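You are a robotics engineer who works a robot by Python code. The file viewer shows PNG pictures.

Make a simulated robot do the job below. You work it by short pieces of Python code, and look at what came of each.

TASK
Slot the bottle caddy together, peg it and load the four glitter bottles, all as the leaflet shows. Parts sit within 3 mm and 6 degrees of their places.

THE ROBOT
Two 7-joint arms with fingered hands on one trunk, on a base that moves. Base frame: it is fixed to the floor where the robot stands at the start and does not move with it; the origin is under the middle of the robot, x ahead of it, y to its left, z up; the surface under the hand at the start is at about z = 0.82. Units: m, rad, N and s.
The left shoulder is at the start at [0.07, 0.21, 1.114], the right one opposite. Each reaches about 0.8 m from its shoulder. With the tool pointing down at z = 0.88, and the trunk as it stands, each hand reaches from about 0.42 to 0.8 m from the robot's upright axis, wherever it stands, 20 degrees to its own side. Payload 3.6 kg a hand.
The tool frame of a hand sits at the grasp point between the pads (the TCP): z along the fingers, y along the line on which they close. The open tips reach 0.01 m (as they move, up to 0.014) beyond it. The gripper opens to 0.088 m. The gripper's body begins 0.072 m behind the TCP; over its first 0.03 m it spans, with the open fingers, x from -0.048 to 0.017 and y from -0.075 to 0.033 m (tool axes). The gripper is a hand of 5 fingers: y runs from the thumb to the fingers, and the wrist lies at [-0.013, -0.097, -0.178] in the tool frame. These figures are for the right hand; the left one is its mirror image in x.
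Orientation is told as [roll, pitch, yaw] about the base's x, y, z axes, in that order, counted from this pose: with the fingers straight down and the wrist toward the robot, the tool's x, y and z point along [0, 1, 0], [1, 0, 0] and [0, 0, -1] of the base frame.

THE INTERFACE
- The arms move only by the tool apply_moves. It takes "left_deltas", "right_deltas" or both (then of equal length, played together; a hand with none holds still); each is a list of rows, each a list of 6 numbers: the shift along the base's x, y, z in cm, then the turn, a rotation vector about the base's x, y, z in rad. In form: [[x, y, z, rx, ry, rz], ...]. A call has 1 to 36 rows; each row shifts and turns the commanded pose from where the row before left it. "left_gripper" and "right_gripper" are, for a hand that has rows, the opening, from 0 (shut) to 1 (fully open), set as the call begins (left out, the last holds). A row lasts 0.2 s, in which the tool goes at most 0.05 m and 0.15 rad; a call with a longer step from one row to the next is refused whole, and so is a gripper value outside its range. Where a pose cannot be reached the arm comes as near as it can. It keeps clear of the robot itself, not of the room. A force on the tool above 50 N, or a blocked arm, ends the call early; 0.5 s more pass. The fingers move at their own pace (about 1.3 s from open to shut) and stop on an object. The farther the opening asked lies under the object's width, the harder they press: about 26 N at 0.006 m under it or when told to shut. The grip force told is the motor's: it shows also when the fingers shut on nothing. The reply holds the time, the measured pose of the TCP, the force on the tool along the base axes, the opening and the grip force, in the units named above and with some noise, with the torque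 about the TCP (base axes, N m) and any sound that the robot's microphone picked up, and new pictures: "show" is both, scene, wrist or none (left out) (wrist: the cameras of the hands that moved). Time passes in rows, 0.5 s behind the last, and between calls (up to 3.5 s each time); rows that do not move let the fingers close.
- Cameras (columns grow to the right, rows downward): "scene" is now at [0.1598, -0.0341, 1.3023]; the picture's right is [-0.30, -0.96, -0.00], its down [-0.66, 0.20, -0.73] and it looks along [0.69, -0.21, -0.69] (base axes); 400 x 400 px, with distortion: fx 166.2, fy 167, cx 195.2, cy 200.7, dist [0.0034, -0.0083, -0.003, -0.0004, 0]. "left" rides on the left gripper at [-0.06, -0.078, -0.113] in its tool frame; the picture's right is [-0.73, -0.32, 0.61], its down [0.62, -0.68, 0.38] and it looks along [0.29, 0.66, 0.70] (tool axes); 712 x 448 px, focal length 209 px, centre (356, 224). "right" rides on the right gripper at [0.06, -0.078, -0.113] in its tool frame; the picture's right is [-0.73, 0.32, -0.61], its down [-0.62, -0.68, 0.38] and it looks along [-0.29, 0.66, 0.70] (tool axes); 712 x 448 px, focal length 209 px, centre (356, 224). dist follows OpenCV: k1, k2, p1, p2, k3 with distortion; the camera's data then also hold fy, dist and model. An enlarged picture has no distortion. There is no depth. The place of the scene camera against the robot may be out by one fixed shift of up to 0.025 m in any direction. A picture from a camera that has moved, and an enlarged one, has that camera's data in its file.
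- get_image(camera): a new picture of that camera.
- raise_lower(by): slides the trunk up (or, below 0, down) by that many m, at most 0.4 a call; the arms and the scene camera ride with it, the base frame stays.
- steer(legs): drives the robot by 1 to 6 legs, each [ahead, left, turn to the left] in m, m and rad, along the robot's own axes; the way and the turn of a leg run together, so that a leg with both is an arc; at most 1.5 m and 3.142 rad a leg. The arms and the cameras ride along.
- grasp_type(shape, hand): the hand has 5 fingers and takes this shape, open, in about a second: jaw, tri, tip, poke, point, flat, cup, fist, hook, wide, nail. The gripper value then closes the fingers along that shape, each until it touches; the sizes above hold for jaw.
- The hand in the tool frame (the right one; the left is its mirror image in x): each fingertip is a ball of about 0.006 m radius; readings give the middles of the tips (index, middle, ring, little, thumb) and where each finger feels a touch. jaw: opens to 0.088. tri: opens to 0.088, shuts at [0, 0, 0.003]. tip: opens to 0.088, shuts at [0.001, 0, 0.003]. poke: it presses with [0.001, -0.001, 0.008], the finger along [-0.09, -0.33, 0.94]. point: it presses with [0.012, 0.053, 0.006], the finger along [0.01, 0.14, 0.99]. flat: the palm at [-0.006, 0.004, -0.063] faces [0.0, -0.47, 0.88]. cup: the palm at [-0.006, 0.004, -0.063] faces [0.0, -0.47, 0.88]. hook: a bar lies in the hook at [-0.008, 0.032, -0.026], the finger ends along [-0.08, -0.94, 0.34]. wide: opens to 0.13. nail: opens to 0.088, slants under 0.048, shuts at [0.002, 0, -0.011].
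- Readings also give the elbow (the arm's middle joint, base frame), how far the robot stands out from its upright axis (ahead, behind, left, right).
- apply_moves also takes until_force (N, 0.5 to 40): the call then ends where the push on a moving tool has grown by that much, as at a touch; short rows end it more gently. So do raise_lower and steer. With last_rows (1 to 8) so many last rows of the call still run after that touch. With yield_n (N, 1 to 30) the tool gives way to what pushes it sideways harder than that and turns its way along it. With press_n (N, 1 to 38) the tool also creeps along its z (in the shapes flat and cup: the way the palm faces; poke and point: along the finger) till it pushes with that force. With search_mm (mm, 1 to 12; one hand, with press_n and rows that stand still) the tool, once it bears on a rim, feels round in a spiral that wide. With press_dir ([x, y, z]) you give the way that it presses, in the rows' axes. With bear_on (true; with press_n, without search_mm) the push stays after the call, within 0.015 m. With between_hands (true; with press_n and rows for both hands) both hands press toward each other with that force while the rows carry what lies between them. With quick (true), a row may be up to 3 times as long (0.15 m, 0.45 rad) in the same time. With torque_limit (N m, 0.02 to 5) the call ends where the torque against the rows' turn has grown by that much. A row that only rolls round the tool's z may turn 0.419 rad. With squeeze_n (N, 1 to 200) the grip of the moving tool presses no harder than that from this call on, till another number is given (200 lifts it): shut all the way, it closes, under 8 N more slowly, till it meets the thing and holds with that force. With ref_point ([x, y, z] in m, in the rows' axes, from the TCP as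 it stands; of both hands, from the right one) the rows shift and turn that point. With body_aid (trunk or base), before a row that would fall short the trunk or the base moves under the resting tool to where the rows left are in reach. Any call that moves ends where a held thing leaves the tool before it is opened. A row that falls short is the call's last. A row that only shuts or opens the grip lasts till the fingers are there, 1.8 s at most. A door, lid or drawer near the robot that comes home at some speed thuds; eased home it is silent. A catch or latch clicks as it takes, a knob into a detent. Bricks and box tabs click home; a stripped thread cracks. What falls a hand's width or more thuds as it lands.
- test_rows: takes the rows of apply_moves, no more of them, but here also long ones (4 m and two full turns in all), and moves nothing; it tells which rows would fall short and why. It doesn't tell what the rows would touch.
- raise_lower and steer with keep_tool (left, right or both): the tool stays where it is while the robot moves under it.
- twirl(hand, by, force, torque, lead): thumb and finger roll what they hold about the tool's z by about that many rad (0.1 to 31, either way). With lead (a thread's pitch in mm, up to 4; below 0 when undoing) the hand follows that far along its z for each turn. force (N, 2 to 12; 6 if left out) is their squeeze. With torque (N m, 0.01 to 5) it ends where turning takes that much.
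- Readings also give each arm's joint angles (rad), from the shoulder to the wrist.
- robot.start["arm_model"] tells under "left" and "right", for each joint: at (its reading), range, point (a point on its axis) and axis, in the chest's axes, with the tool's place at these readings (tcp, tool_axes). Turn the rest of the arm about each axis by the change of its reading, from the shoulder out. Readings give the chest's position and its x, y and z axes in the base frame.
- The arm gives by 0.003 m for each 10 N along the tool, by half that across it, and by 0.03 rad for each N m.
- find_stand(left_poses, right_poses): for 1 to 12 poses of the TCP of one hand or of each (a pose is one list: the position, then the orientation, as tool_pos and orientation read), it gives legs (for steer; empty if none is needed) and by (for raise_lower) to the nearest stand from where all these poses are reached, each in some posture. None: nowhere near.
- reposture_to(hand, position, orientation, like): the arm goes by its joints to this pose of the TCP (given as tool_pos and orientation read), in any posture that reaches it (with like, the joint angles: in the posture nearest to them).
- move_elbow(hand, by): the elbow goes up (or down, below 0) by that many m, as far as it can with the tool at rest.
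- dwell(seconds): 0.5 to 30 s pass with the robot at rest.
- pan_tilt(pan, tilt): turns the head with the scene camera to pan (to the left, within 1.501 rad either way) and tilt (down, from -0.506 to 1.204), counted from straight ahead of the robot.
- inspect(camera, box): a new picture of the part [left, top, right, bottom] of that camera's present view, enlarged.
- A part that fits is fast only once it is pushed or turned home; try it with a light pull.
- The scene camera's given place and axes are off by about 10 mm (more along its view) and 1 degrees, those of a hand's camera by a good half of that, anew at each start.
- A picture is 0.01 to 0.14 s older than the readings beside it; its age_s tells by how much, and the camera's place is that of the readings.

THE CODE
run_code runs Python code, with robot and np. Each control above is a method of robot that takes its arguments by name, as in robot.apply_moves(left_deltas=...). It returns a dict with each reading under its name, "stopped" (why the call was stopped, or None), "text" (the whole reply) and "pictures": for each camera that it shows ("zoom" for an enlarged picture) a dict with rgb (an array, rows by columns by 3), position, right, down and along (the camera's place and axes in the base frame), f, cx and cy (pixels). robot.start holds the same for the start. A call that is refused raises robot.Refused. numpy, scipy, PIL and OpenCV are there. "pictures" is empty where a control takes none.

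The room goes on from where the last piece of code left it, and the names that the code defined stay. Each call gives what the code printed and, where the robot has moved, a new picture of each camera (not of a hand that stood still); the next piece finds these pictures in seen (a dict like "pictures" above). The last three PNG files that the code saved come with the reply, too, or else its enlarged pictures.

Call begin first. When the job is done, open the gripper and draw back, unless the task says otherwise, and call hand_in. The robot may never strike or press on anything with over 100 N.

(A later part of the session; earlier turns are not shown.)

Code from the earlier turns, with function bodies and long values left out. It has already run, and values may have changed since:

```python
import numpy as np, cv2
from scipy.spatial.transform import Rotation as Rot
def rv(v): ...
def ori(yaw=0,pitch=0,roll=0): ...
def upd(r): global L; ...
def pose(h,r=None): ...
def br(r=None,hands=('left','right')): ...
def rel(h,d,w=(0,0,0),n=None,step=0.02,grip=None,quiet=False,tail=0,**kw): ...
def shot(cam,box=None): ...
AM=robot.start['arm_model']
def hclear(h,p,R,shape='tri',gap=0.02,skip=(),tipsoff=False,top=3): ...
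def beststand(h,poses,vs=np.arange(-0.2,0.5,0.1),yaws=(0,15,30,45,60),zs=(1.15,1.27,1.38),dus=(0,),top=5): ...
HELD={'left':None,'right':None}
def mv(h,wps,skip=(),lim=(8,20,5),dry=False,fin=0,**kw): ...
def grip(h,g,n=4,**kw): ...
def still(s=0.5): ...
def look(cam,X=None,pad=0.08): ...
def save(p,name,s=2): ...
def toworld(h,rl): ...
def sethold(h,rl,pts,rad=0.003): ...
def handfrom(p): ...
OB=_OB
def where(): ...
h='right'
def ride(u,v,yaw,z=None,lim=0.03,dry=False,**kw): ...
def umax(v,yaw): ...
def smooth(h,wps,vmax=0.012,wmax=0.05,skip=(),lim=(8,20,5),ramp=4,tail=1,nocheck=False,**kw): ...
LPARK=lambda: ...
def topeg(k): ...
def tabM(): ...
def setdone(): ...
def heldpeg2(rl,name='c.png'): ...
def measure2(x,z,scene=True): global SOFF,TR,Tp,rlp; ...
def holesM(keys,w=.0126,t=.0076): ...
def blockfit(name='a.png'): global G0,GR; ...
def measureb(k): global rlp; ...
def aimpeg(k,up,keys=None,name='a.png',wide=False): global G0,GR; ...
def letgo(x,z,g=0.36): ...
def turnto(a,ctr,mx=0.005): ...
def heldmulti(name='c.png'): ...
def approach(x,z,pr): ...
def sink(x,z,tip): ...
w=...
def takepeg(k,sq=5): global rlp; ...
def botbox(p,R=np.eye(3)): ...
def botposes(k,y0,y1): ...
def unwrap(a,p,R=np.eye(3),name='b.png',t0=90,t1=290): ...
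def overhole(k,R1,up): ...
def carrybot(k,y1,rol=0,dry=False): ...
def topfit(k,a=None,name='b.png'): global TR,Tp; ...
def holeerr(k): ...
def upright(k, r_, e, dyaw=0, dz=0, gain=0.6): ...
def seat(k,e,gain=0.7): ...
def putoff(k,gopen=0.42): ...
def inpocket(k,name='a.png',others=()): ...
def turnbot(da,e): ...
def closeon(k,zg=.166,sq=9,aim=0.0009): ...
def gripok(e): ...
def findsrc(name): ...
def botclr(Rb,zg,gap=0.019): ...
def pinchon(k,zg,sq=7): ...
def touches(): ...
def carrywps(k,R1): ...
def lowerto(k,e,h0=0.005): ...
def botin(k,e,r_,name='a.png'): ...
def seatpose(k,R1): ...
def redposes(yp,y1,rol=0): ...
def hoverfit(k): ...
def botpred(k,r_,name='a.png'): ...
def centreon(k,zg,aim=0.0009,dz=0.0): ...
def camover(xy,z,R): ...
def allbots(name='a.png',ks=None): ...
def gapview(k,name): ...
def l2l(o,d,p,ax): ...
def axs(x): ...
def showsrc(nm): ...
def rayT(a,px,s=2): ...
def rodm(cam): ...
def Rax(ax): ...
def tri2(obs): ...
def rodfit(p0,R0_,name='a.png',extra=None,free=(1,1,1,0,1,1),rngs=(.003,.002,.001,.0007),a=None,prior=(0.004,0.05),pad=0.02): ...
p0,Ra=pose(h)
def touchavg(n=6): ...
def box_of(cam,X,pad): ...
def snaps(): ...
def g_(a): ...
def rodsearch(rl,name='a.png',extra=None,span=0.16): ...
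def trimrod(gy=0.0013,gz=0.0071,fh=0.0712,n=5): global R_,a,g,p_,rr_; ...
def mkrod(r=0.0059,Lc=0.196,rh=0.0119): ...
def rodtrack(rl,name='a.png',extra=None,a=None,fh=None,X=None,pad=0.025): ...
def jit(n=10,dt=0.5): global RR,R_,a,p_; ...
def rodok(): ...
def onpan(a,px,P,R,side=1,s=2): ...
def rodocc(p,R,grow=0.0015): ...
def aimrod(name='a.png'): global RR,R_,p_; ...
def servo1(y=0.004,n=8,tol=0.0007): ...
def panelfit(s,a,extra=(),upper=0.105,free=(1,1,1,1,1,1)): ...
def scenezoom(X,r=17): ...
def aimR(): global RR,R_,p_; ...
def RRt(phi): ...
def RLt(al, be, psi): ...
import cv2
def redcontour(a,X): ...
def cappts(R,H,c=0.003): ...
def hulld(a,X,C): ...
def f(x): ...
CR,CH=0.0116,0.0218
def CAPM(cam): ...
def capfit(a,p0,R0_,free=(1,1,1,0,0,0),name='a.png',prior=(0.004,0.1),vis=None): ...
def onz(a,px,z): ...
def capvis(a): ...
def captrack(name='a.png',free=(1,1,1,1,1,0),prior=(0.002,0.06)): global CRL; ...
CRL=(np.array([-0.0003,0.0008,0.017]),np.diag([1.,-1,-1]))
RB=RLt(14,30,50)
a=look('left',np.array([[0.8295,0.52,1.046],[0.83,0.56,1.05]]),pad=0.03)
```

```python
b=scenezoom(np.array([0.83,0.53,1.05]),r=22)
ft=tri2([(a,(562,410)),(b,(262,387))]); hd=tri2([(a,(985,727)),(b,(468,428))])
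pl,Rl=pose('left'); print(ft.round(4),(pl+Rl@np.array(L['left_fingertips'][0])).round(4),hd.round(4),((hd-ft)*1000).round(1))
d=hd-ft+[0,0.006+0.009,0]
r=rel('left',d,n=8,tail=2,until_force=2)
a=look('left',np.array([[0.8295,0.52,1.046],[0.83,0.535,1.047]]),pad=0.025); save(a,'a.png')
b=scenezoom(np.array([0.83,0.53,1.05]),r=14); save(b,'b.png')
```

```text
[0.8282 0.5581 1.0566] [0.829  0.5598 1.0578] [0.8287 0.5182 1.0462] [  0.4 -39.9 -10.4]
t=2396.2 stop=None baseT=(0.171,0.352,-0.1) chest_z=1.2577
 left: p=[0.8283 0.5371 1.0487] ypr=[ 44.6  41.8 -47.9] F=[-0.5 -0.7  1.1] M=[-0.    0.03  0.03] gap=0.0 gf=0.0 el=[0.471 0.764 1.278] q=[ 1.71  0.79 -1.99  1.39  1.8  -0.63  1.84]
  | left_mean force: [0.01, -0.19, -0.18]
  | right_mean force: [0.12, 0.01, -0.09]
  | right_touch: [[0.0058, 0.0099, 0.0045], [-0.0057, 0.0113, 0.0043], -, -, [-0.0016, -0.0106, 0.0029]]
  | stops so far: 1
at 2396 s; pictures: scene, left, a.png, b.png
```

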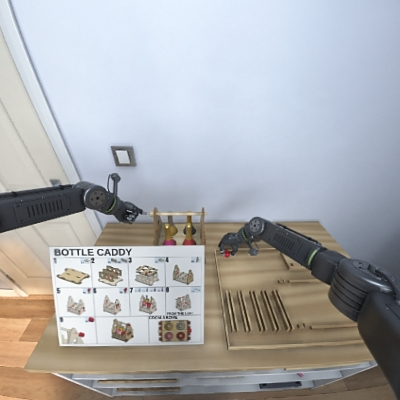

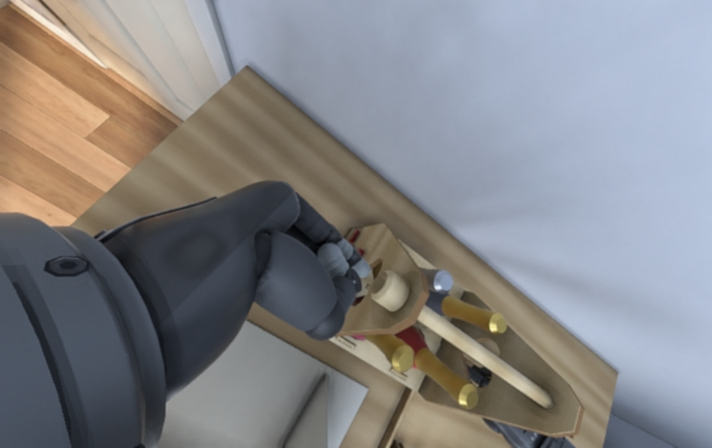

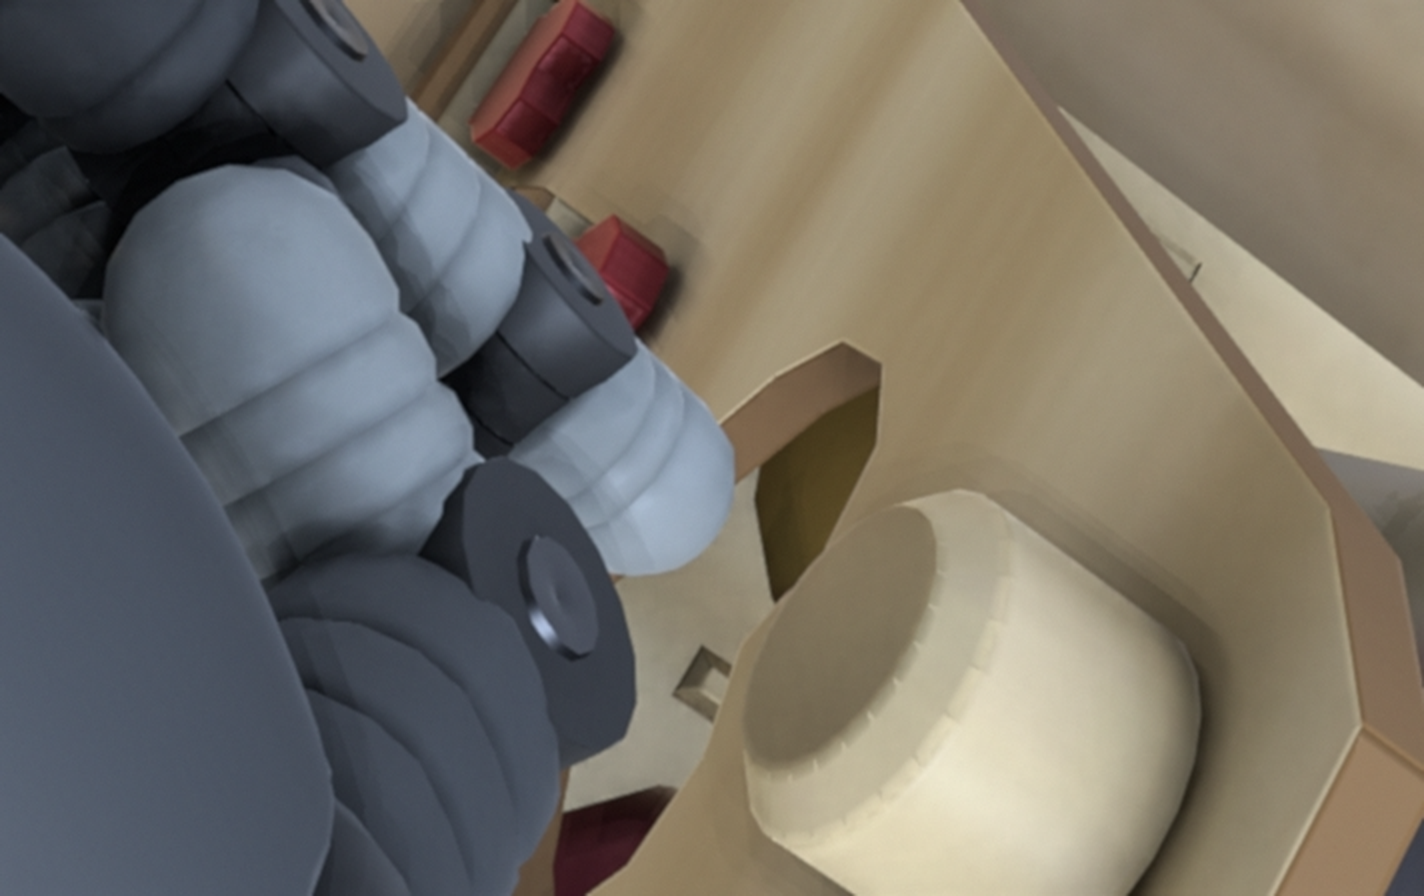

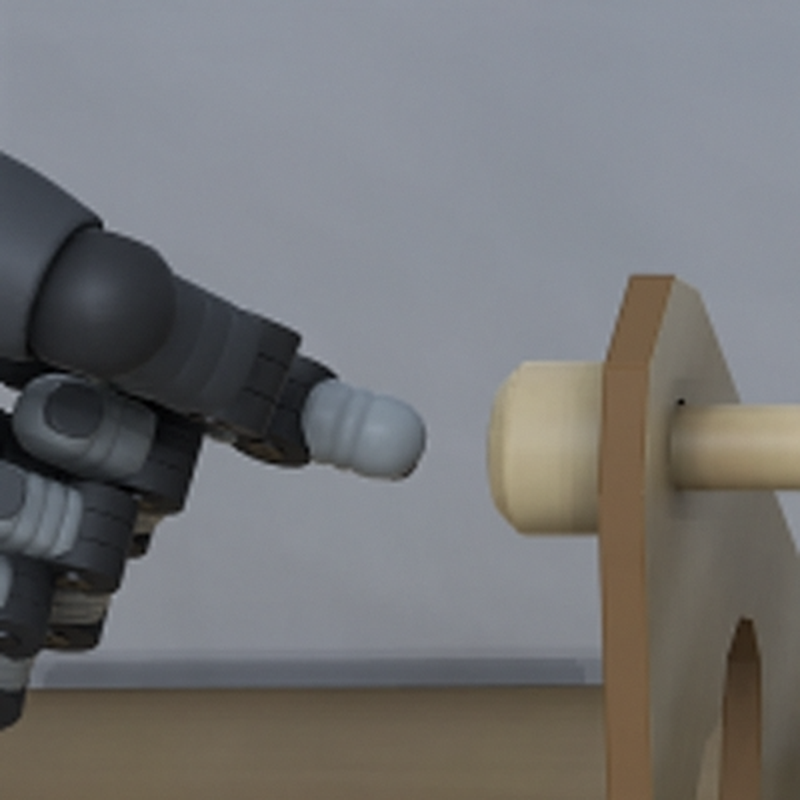

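```python
for phi in(30,45,60):
    print(phi)
    w1=(np.array([0.78,0.19,0.93]),ori(50,0,0)); w2=(np.array([0.81,0.20,1.04]),RRt(phi)); w3=(np.array([0.832,0.285,1.047]),RRt(phi))
    print(np.degrees(np.linalg.norm(Rot.from_matrix(w2[1]@w1[1].T).as_rotvec())))
    mv(h,[w1,w2],dry=True); mv(h,[w1,w2,w3],dry=True)
```

```text
30
114.40449733788563
check {'hand': (27, 'tray', 40), 'arm': (149, 'rod'), 'held': (21, 'tray'), 'margin': 0.33, 'err': 0.0002, 'q': array([ 1.01,  0.8 , -1.22,  1.22,  2.54, -0.6 ,  0.55])} 
check {'hand': (3, 'rod', 40), 'arm': (149, 'rod'), 'held': (0, 'rod'), 'margin': 0.33, 'err': 0.0002, 'q': array([ 1.11,  0.63, -1.32,  1.18,  2.46, -0.46,  0.67])} 
45
122.9275338165448
check {'hand': (27, 'tray', 40), 'arm': (149, 'rod'), 'held': (21, 'tray'), 'margin': 0.43, 'err': 0.0002, 'q': array([ 1.13,  0.79, -1.34,  1.19,  2.44, -0.7 ,  0.9 ])} 
check {'hand': (3, 'rod', 40), 'arm': (149, 'rod'), 'held': (0, 'rod'), 'margin': 0.43, 'err': 0.0002, 'q': array([ 1.21,  0.61, -1.42,  1.14,  2.37, -0.58,  1.03])} 
60
132.14507055848216
check {'hand': (27, 'tray', 40), 'arm': (149, 'rod'), 'held': (21, 'tray'), 'margin': 0.38, 'err': 0.0001, 'q': array([ 1.22,  0.75, -1.4 ,  1.1 ,  2.38, -0.88,  1.18])} 
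check {'hand': (4, 'rod', 40), 'arm': (149, 'rod'), 'held': (1, 'rod'), 'margin': 0.38, 'err': 0.0001, 'q': array([ 1.27,  0.57, -1.46,  1.05,  2.33, -0.78,  1.3 ])}
at 2396 s; pictures: scene
```

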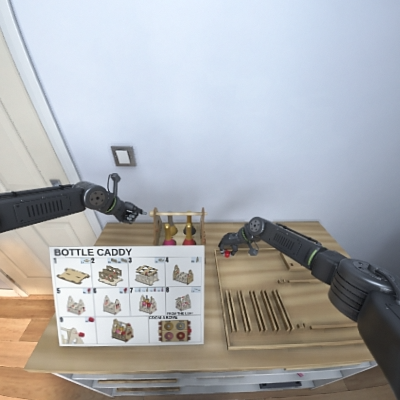

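```python
PHI=55
smooth(h,(np.array([0.78,0.19,0.92]),ori(55,0,0)),vmax=0.012,wmax=0.05)
print(touches())
Ra=pose(h)[1]; w=Rot.from_matrix(RRt(PHI)@Ra.T).as_rotvec()
smooth(h,[(np.array([0.795,0.19,0.97]),rv(w/2)@Ra),(np.array([0.828,0.20,1.045]),RRt(PHI))],vmax=0.012,wmax=0.06)
br(None,h); touchavg(2); captrack('a.png')
save(scenezoom(np.array([0.83,0.26,1.045]),r=22),'b.png')
```

```text
check {'hand': (27, 'tray', 40), 'arm': (149, 'rod'), 'held': (21, 'tray'), 'margin': 0.58, 'err': 0.0, 'q': array([ 1.23,  0.68, -1.52,  1.26,  1.69, -0.75, -0.54])} 
t=2398.6 stop=stopped in row 10 (right hand): the held thing left the tool; the commanded pose is now the measured one baseT=(0.171,0.352,-0.1) chest_z=1.2597
 right: p=[0.7797 0.1912 0.9176] ypr=[55.6  0.   0.2] F=[0.  1.1 0. ] M=[ 0.03  0.01 -0.01] gap=0.0002 gf=3.2 el=[ 0.483 -0.026  1.174] q=[ 1.22  0.67 -1.51  1.24  1.7  -0.75 -0.57]
  | stops so far: 1
  | stopped in row 10 (right hand): the held thing left the tool; the commanded pose is now the measured one
Traceback (most recent call last):
  File "code451", line 2, in <module>
    smooth(h,(np.array([0.78,0.19,0.92]),ori(55,0,0)),vmax=0.012,wmax=0.05)
    ~~~~~~^^^^^^^^^^^^^^^^^^^^^^^^^^^^^^^^^^^^^^^^^^^^^^^^^^^^^^^^^^^^^^^^^
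  File "code162", line 14, in smooth
    if r['stopped']: br(r,h); raise RuntimeError('stopped')
                              ^^^^^^^^^^^^^^^^^^^^^^^^^^^^^
RuntimeError: stopped
at 2399 s; pictures: scene, right
```

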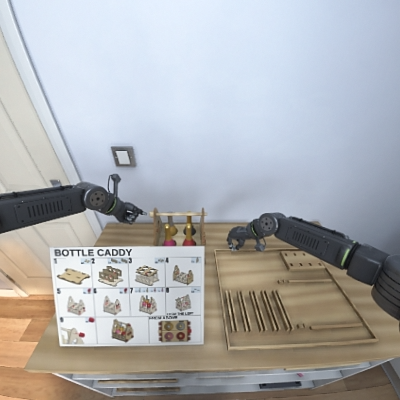

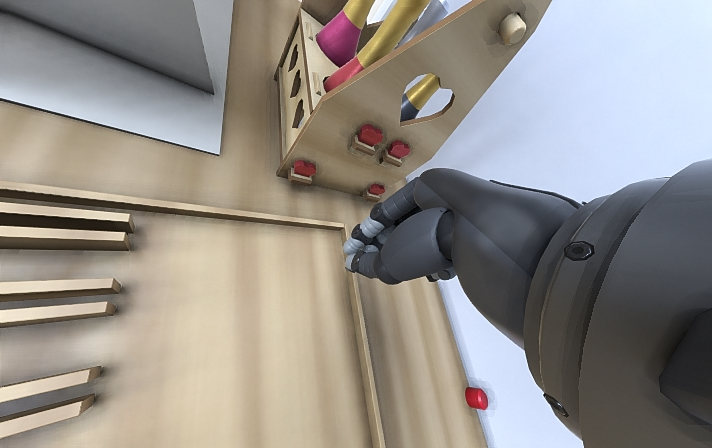

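```python
HELD[h]=None
a=look(h); save(a,'a.png')
save(shot('scene',[200,205,400,360]),'b.png')
print(L['text'])
def reds(a):
    im=a['rgb'].astype(float); s=(im[...,0]-im[...,1])/(im[...,0]+im[...,1]+10); n,lab,st,cen=cv2.connectedComponentsWithStats((s>0.35).astype(np.uint8))
    return [(cen[i].round(1),st[i,4]) for i in range(1,n) if st[i,4]>3]
print(reds(a))
```

```text
time: 2398.6
left_tool_pos: [0.9754, 0.1524, 1.0484]
left_orientation: [-0.836, 0.729, 0.36]
left_force: [-0.1, 0.7, 0.4]
left_wrist_torque: [-0.01, 0.01, 0.02]
left_finger_gap: 0.0
left_gripper_force: 0.1
left_shape: poke
left_fingertips: [[-0.0017, 0.0002, 0.0026], [0.0087, -0.0031, -0.0403], [0.0208, -0.0056, -0.0457], [0.0307, -0.0067, -0.0521], [-0.0058, -0.0029, -0.0342]]
left_joint angles: [1.702, 0.792, -1.986, 1.389, 1.805, -0.63, 1.836]
left_elbow: [0.741, 0.5009, 1.282]
right_tool_pos: [0.7899, -0.1433, 0.9176]
right_orientation: [0.004, 0.0, 0.55]
right_force: [0.5, 1.0, 0.0]
right_wrist_torque: [0.03, 0.0, -0.01]
right_finger_gap: 0.0002
right_gripper_force: 3.2
right_shape: tri
right_fingertips: [[0.0075, 0.0058, 0.0033], [-0.0066, 0.0059, 0.0033], [-0.0206, -0.0055, -0.0469], [-0.0298, -0.0066, -0.052], [-0.0001, -0.0065, 0.0019]]
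right_joint angles: [1.22, 0.672, -1.513, 1.239, 1.702, -0.749, -0.567]
right_elbow: [0.4309, -0.2204, 1.1736]
right joints allow a turn about the tool's z of: [2.618, -0.698]
trunk travel left (down, up): [-0.795, 0.145]
robot x, y, heading: [0.2992, 0.2518, -0.421]
stands out: [0.678, 0.267, 0.484, 0.444]
chest position: [0.3013, 0.2505, 1.2597]
chest axes: [[0.9128, -0.4084, -0.0036], [0.4084, 0.9128, -0.0002], [0.0034, -0.0013, 1.0]]
head pan, tilt: [-0.002, 0.602]
stops so far: 1
stopped in row 10 (right hand): the held thing left the tool; the commanded pose is now the measured one
[(array([338.8,  40.1]), np.int32(1369)), (array([340.9,  75.5]), np.int32(354)), (array([360. ,  68.8]), np.int32(14)), (array([369.6, 135.2]), np.int32(340)), (array([398. , 148.9]), np.int32(219)), (array([304.1, 168.2]), np.int32(232)), (array([376.8, 188.8]), np.int32(89)), (array([475.8, 398. ]), np.int32(363))]
at 2399 s; pictures: a.png, b.png
```

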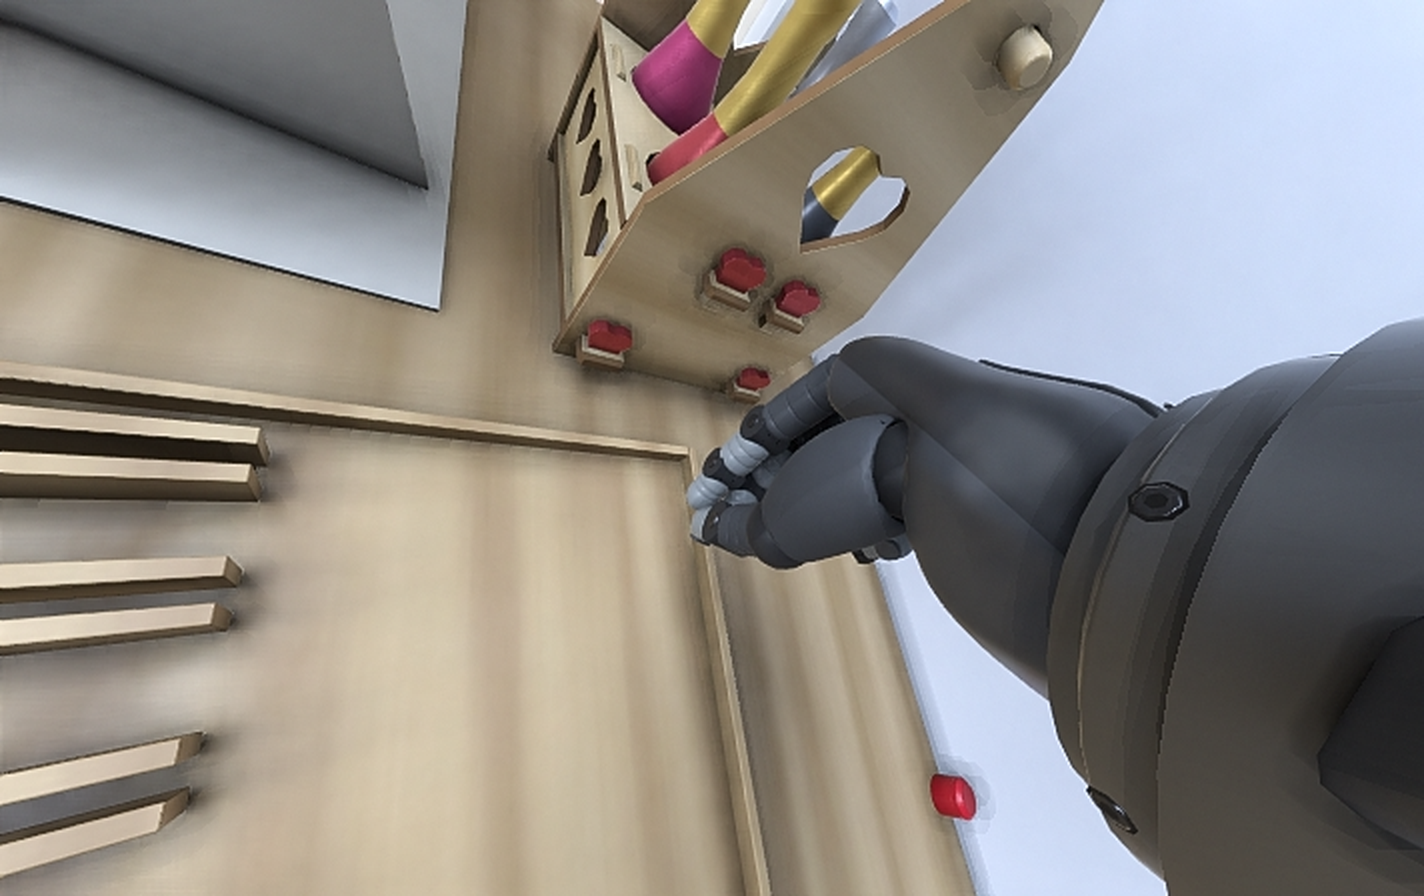

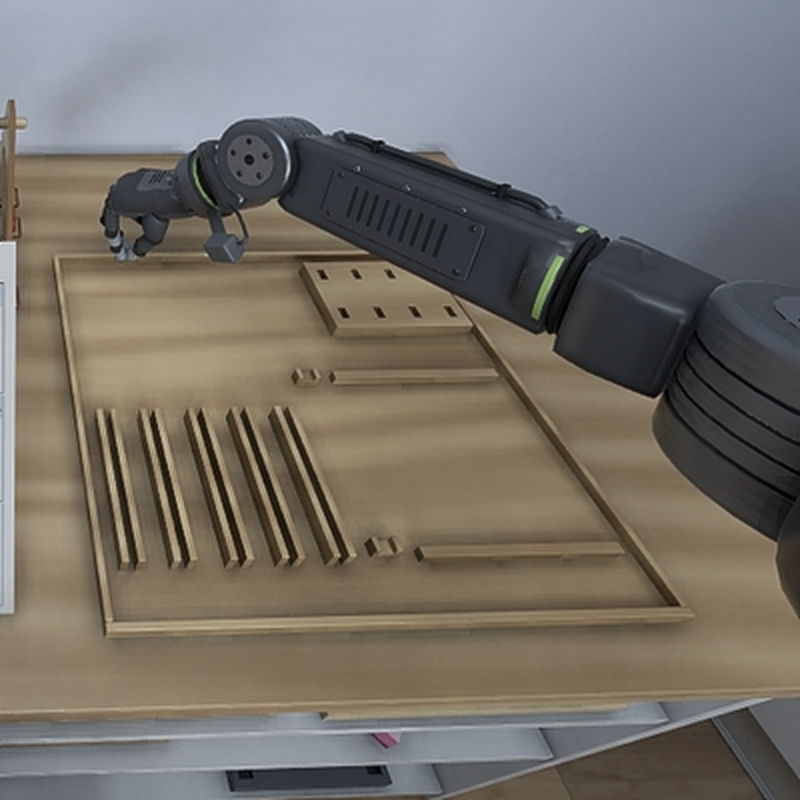

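```python
z1=shot(h,[452,383,500,413]); save(z1,'a.png')
print(onz(a,(952,796),0.828).round(4))
print('table back edge',[onz(a,p,0.817).round(4) for p in[(878,572),(925,740),(975,890)]])
still(1.0)
z2=shot(h,[452,383,500,413]); save(z2,'b.png')
showsrc('clear'); print(OB['wall'](np.array([[1.0,0,0.9]])))
```

```text
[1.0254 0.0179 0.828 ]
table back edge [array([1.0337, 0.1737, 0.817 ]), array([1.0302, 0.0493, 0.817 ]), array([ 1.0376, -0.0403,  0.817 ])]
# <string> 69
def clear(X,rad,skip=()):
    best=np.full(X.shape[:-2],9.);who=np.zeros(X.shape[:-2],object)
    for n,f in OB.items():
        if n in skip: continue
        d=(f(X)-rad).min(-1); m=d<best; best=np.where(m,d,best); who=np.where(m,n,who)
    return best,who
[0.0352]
at 2400 s; pictures: scene, a.png, b.png
```

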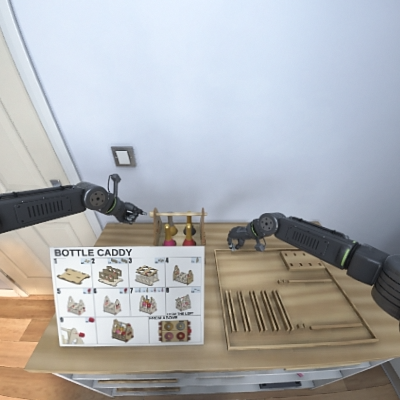

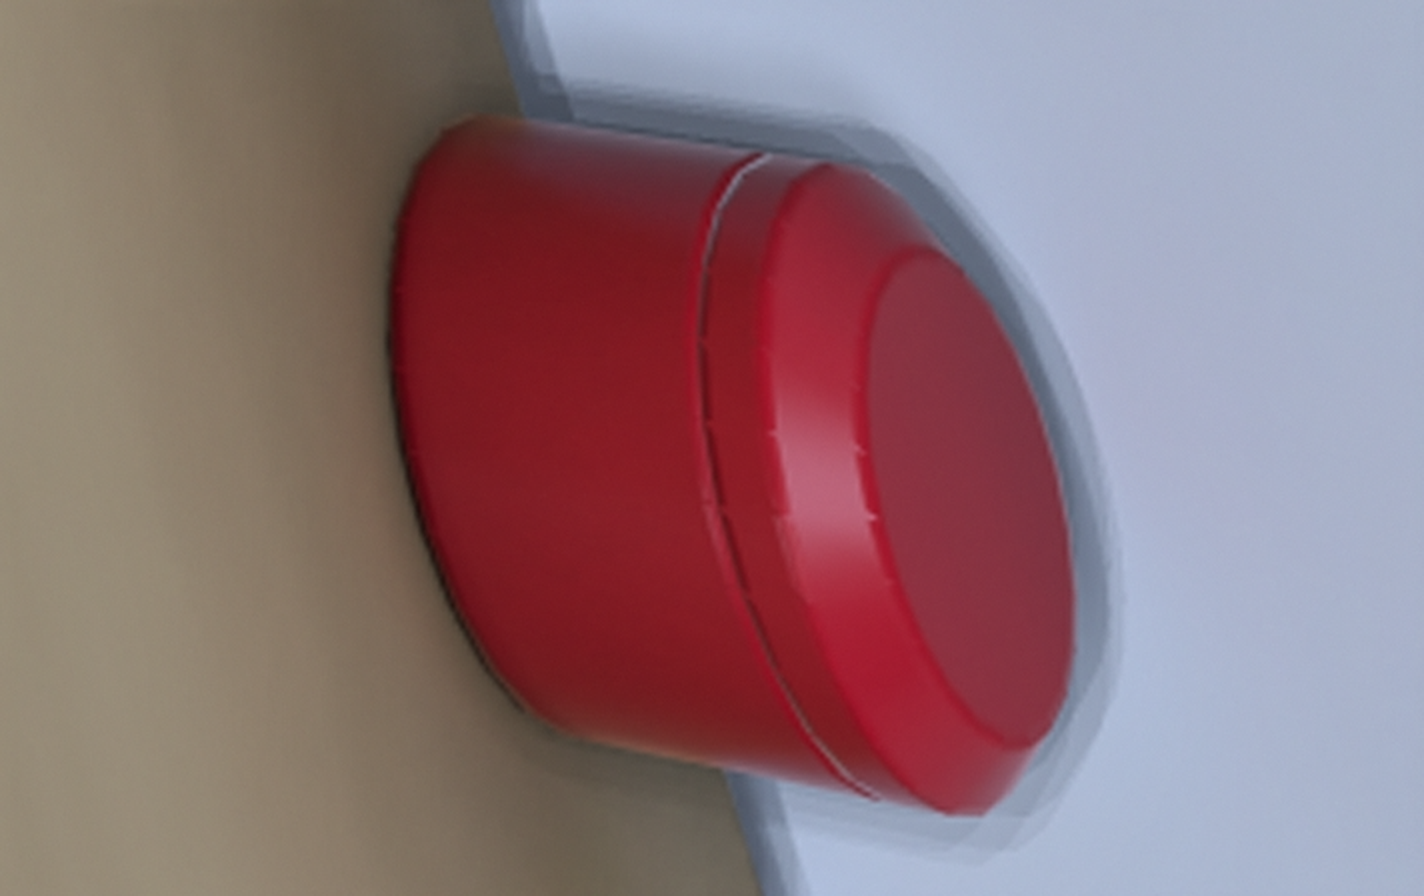

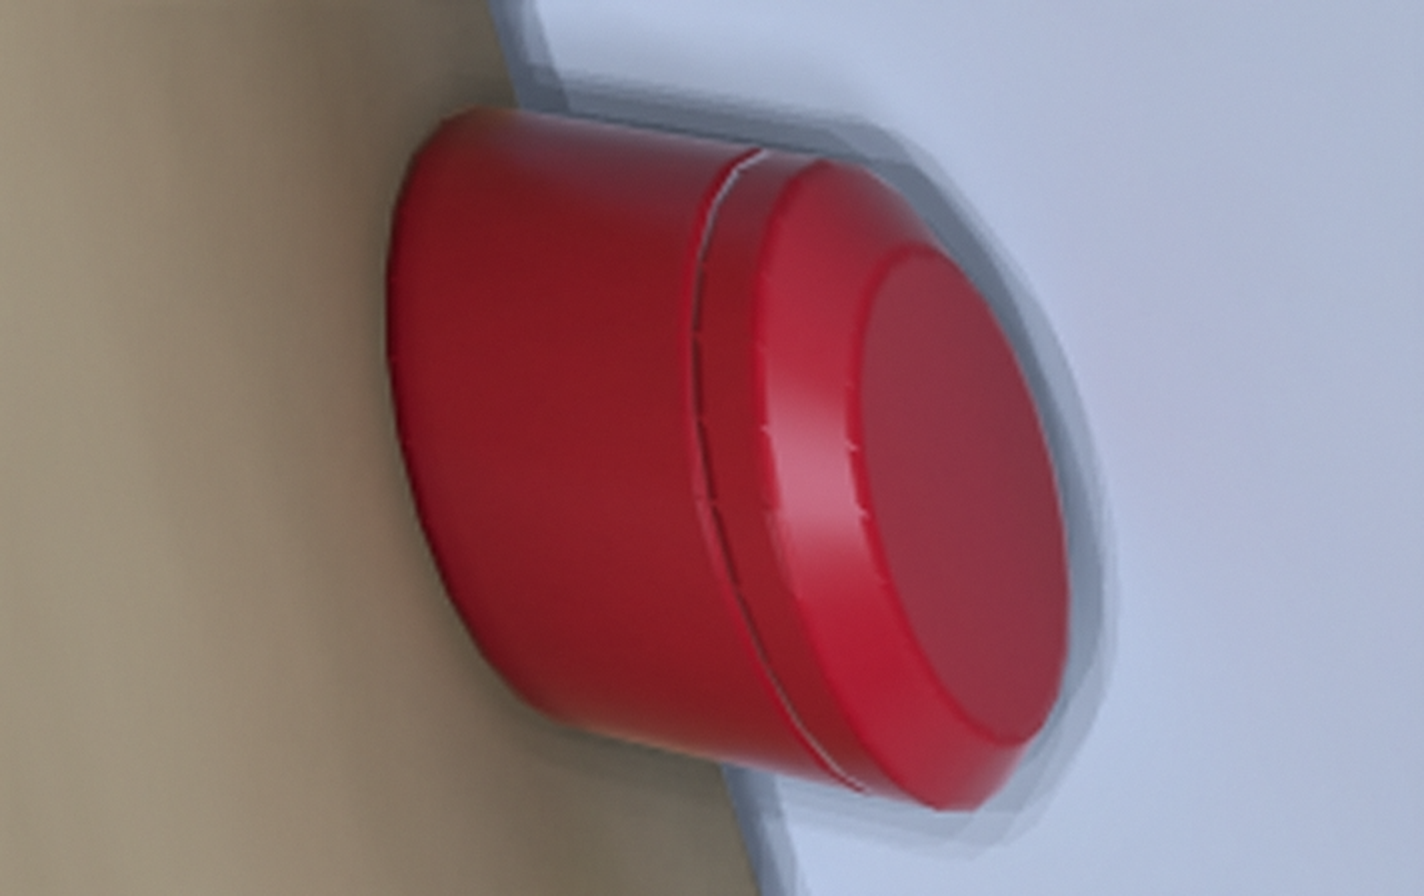

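```python
mv('left',[(np.array([0.827,0.575,1.07]),RB),(np.array([0.76,0.62,1.25]),RLt(15,40,40))])
mv('left',LPARK())
upd(robot.grasp_type(shape='tip',hand=h)); grip(h,0.4,n=2,quiet=True)
C2=np.array([1.022,0.022,0.817])
def RW(th,yaw=90): return rv([0,-np.radians(th),0])@ori(yaw,0,0)
print(RW(30).round(2))
for yaw in(90,75,60):
  for th in(20,30,40): print(yaw,th,hclear(h,C2+[-0.002,0,0.016],RW(th,yaw),'tip',0.034,tipsoff=True))
ps=[(C2+[-0.002,0,0.016],RW(30)),(C2+[-0.06,0,0.016],RW(30)),(C2+[-0.03,0,0.07],RW(30))]
beststand(h,ps,vs=np.arange(-0.3,0.35,0.1),yaws=(15,30,45,60,75),zs=(1.0,1.1,1.2,1.3),top=8)
```

```text
check {'hand': (10, 'head', 42), 'arm': (93, 'leaf'), 'held': (999,), 'margin': 0.29, 'err': 0.0001, 'q': array([ 2.17,  1.06, -1.91,  1.61,  1.78, -1.12,  1.71])} 
t=2402.3 stop=None baseT=(0.170,0.352,-0.1) chest_z=1.2597
 left: p=[0.7589 0.6209 1.2519] ypr=[ 43.5  29.5 -42.2] F=[ 0.8 -0.3  0.4] M=[-0.01  0.02  0.  ] gap=0.0 gf=0.0 el=[0.388 0.819 1.346] q=[ 2.15  1.07 -1.9   1.61  1.78 -1.13  1.71]
  | stops so far: 1
  arm clear (270, 'leaf')
check {'hand': (174, 'leaf', 41), 'arm': (277, 'leaf'), 'held': (999,), 'margin': 0.09, 'err': 0.0002, 'q': array([ 2.67,  1.32, -1.83,  1.9 ,  1.02, -1.12,  0.64])} 
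t=2405.9 stop=None baseT=(0.171,0.352,-0.1) chest_z=1.2584
 left: p=[0.6715 0.752  1.4992] ypr=[ -0.3 -49.7  14.9] F=[-0.2 -0.3  0.3] M=[0.01 0.04 0.04] gap=0.0 gf=0.0 el=[0.293 0.849 1.35 ] q=[ 2.66  1.32 -1.81  1.9   1.03 -1.12  0.63]
  | stops so far: 1
  arm clear (375, 'leaf')
[[-0.87  0.    0.5 ]
 [ 0.    1.    0.  ]
 [-0.5   0.   -0.87]]
90 20 [(-13, 'wall', 35), (94, 'tray', 3), (99, 'block', 3)]
90 30 [(-3, 'wall', 35), (70, 'tray', 3), (76, 'block', 3)]
90 40 [(7, 'wall', 35), (47, 'tray', 3), (55, 'block', 3)]
75 20 [(-18, 'wall', 35), (77, 'tray', 3), (80, 'block', 3)]
75 30 [(-8, 'wall', 35), (52, 'tray', 3), (56, 'block', 3)]
75 40 [(2, 'wall', 35), (27, 'tray', 3), (35, 'block', 3)]
60 20 [(-21, 'wall', 35), (67, 'tray', 3), (68, 'block', 3)]
60 30 [(-11, 'wall', 35), (39, 'tray', 3), (42, 'block', 3)]
60 40 [(-1, 'wall', 22), (13, 'tray', 3), (22, 'block', 3)]
(np.float64(0.164), -0.2, 60, 1.0) margin [0.31 0.2  0.3 ] clear [ 50. 108.  78.] score 20.0
(np.float64(0.153), 0.0, 45, 1.0) margin [0.22 0.2  0.31] clear [ 50. 108.  78.] score 20.0
(np.float64(0.164), -0.2, 60, 1.1) margin [0.12 0.27 0.31] clear [ 50. 108.  78.] score 12.0
(np.float64(0.168), -0.3, 75, 1.0) margin [0.19 0.05 0.16] clear [ 50. 108.  78.] score 5.0
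(np.float64(0.151), 0.1, 45, 1.0) margin [0.05 0.03 0.18] clear [ 50. 108.  78.] score 3.0
(np.float64(0.161), -0.1, 60, 1.1) margin [0.2  0.01 0.07] clear [ 50. 108.  78.] score 1.0
(np.float64(0.161), -0.1, 60, 1.0) margin [ 0.15 -0.09  0.06] clear [ 50. 108.  78.] score -9.0
(np.float64(0.153), 0.0, 45, 1.1) margin [-0.1   0.24  0.31] clear [ 50. 108.  78.] score -11.0
at 2409 s; pictures: scene, right, left
```

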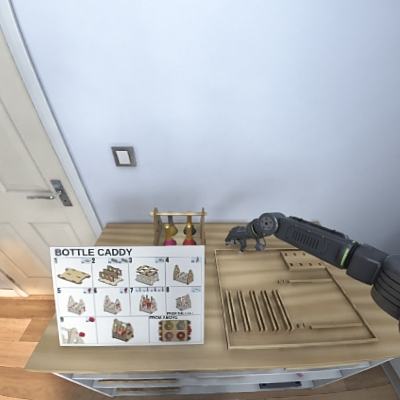

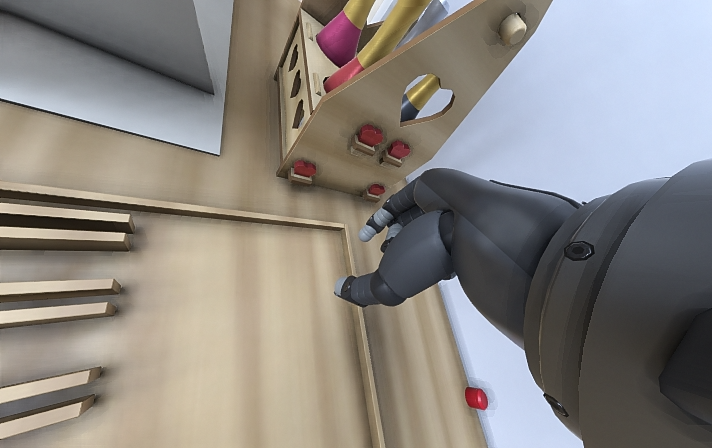

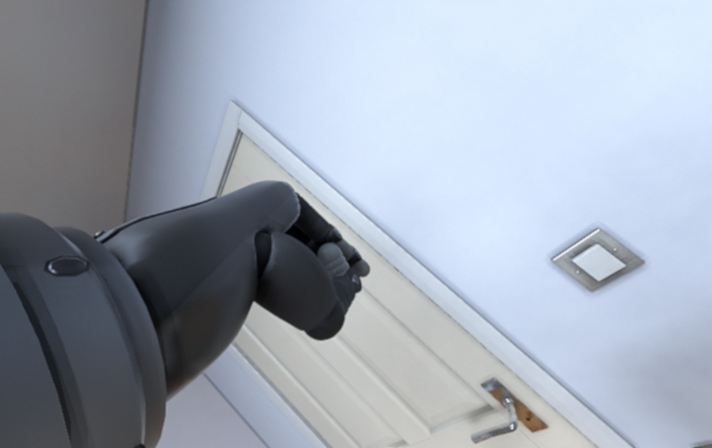

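```python
for th in(42,48):
    print(th,hclear(h,C2+[-0.002,0,0.016],RW(th,88),'tip',0.034,tipsoff=True))
    ps=[(C2+[-0.002,0,0.016],RW(th,88)),(C2+[-0.06,0,0.018],RW(th,88)),(C2+[-0.04,0,0.06],RW(th,88))]
    s_,Q_=beststand(h,ps,vs=np.arange(-0.3,0.35,0.075),yaws=(20,30,40,50,60),zs=(1.0,1.08,1.16,1.24),top=8); print(Q_.round(2))
print(np.array(AM[h]['range']).round(2))
```

```text
42 [(8, 'wall', 35), (39, 'tray', 3), (48, 'block', 3)]
(np.float64(0.156), -0.075, 40, 1.0) margin [0.46 0.4  0.46] clear [ 84.  87. 122.] score 40.0
(np.float64(0.158), 0.075, 30, 1.0) margin [0.34 0.36 0.43] clear [84. 87. 81.] score 34.0
(np.float64(0.156), -0.075, 40, 1.08) margin [0.33 0.41 0.45] clear [ 84.  87. 122.] score 33.0
(np.float64(0.157), -0.15, 50, 1.08) margin [0.43 0.31 0.34] clear [ 84.  87. 122.] score 31.0
(np.float64(0.159), 0.0, 30, 1.0) margin [0.29 0.51 0.57] clear [84. 87. 89.] score 29.0
(np.float64(0.157), -0.15, 50, 1.0) margin [0.46 0.27 0.35] clear [ 84.  87. 122.] score 27.0
(np.float64(0.154), 0.0, 40, 1.08) margin [0.43 0.26 0.3 ] clear [ 84.  87. 122.] score 26.0
(np.float64(0.159), -0.225, 50, 1.0) margin [0.25 0.49 0.53] clear [ 84.  87. 106.] score 25.0
[[ 1.64  0.87 -1.88  0.79  2.19 -0.52 -1.45]
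 [ 1.88  1.04 -2.16  1.26  1.8  -0.37 -0.93]
 [ 1.91  0.99 -2.11  1.13  1.96 -0.48 -1.1 ]]
48 [(11, 'wall', 22), (27, 'tray', 3), (39, 'block', 3)]
(np.float64(0.159), 0.0, 30, 1.0) margin [0.46 0.46 0.51] clear [79. 72. 88.] score 46.0
(np.float64(0.159), -0.225, 50, 1.0) margin [0.42 0.47 0.5 ] clear [ 81.  73. 117.] score 42.0
(np.float64(0.157), -0.15, 40, 1.0) margin [0.38 0.54 0.59] clear [ 80.  73. 101.] score 38.0
(np.float64(0.156), -0.075, 40, 1.08) margin [0.47 0.38 0.41] clear [ 81.  73. 117.] score 38.0
(np.float64(0.166), -0.3, 60, 1.0) margin [0.41 0.38 0.41] clear [ 82.  73. 117.] score 38.0
(np.float64(0.158), 0.075, 30, 1.08) margin [0.36 0.36 0.4 ] clear [ 83.  73. 116.] score 36.0
(np.float64(0.156), -0.075, 40, 1.0) margin [0.52 0.34 0.4 ] clear [ 69.  73. 117.] score 34.0
(np.float64(0.159), 0.0, 30, 1.08) margin [0.32 0.48 0.54] clear [ 83.  73. 116.] score 32.0
[[ 1.57  0.79 -1.76  0.8   2.2  -0.47 -1.64]
 [ 1.31  0.99 -1.29  1.27  1.42 -0.56 -1.06]
 [ 1.39  0.94 -1.25  1.14  1.51 -0.66 -1.17]]
[[-1.15  2.97]
 [-0.4   2.57]
 [-2.57  2.57]
 [ 0.03  2.51]
 [-2.86  2.86]
 [-1.41  1.41]
 [-3.    3.  ]]
at 2409 s; pictures: none, as the robot has not moved
```

```python
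mv(h,(np.array([0.72,0.10,1.08]),ori(40,0,0)))
ride(umax(-0.04,37),-0.04,37)
print(where(),pose(h)[0],pose('left')[0])
mv(h,(np.array([0.86,0.02,1.16]),RW(45,88)),dry=True)
```

```text
check {'hand': (82, 'tray', 39), 'arm': (182, 'rod'), 'held': (999,), 'margin': 0.45, 'err': 0.0002, 'q': array([ 1.5 ,  1.11, -1.48,  1.75,  1.59, -0.96, -0.08])} 
t=2410.6 stop=None baseT=(0.170,0.352,-0.1) chest_z=1.2572
 right: p=[0.7201 0.1008 1.0814] ypr=[40.2  0.1 -0.3] F=[-0.6  0.1 -0.1] M=[ 0.02 -0.01 -0.01] gap=0.0349 gf=0.1 el=[ 0.399 -0.122  1.247] q=[ 1.49  1.11 -1.46  1.76  1.58 -0.97 -0.08]
  | stops so far: 1
  arm clear (299, 'leaf')
ride ((0.12, 'block'), ('z', 't', 'r'))
t=2415.6 stop=None baseT=(0.155,-0.037,37.1) chest_z=1.2574
 right: p=[0.7453 0.0939 1.0813] ypr=[77.3  0.1 -0.2] F=[-0.1 -0.4  0.3] M=[ 0.    0.04 -0.03] gap=0.0349 gf=0.2 el=[ 0.623 -0.278  1.247] q=[ 1.49  1.11 -1.46  1.75  1.58 -0.97 -0.08]
  | stops so far: 1
(np.float64(0.15525088948776708), np.float64(-0.03668298397427795), np.float64(37.07036934496426)) [0.7453 0.0939 1.0813] [0.3133 0.5857 1.4977]
check {'hand': (165, 'wall', 23), 'arm': (254, 'wall'), 'held': (999,), 'margin': 0.44, 'err': 0.0002, 'q': array([ 1.57,  1.32, -1.45,  1.82,  1.17, -0.77, -0.5 ])}
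at 2416 s; pictures: scene, right, left
```

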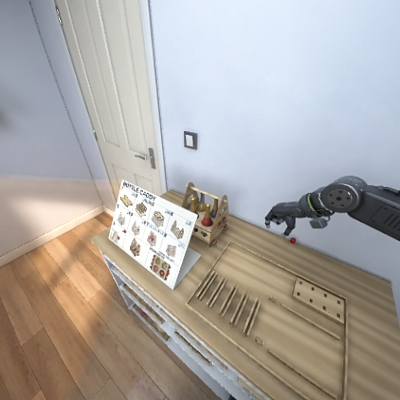

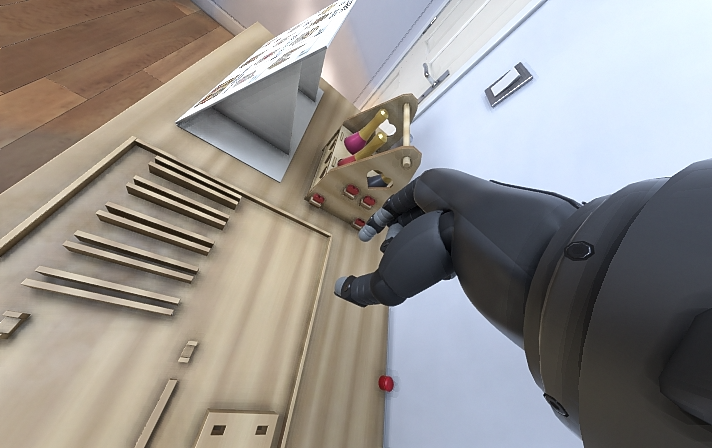

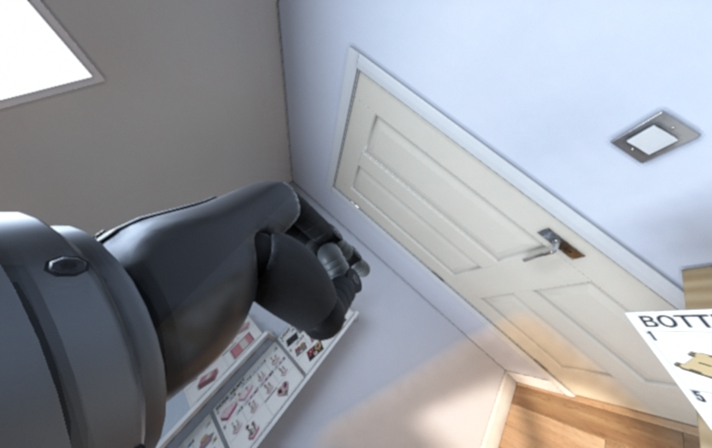

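```python
upd(robot.pan_tilt(pan=-0.55,tilt=0.6))
B1=scenezoom(C2+[0,0,0.01],r=12); save(B1,'a.png')
A3=look(h,(C2+[0,0,0.01])[None],pad=0.04); save(A3,'b.png')
mv(h,(np.array([0.90,0.03,1.02]),RW(20,88)))
still(0.5); A4=look(h,(C2+[0,0,0.01])[None],pad=0.04); save(A4,'c.png')
```

```text
check {'hand': (106, 'wall', 36), 'arm': (147, 'wall'), 'held': (999,), 'margin': 0.45, 'err': 0.0002, 'q': array([ 1.34,  1.05, -1.42,  1.24,  1.76, -0.79, -0.96])} 
t=2418.7 stop=None baseT=(0.155,-0.037,37.1) chest_z=1.2571
 right: p=[0.9    0.0281 1.0204] ypr=[ 88.2  -0.8 -19.7] F=[-0.6 -0.4  0.2] M=[-0.   -0.04 -0.03] gap=0.0349 gf=0.2 el=[ 0.628 -0.264  1.216] q=[ 1.3   1.05 -1.37  1.23  1.74 -0.8  -0.96]
  | stops so far: 1
  arm clear (146, 'wall')
at 2419 s; pictures: scene, right, a.png, b.png, c.png
```

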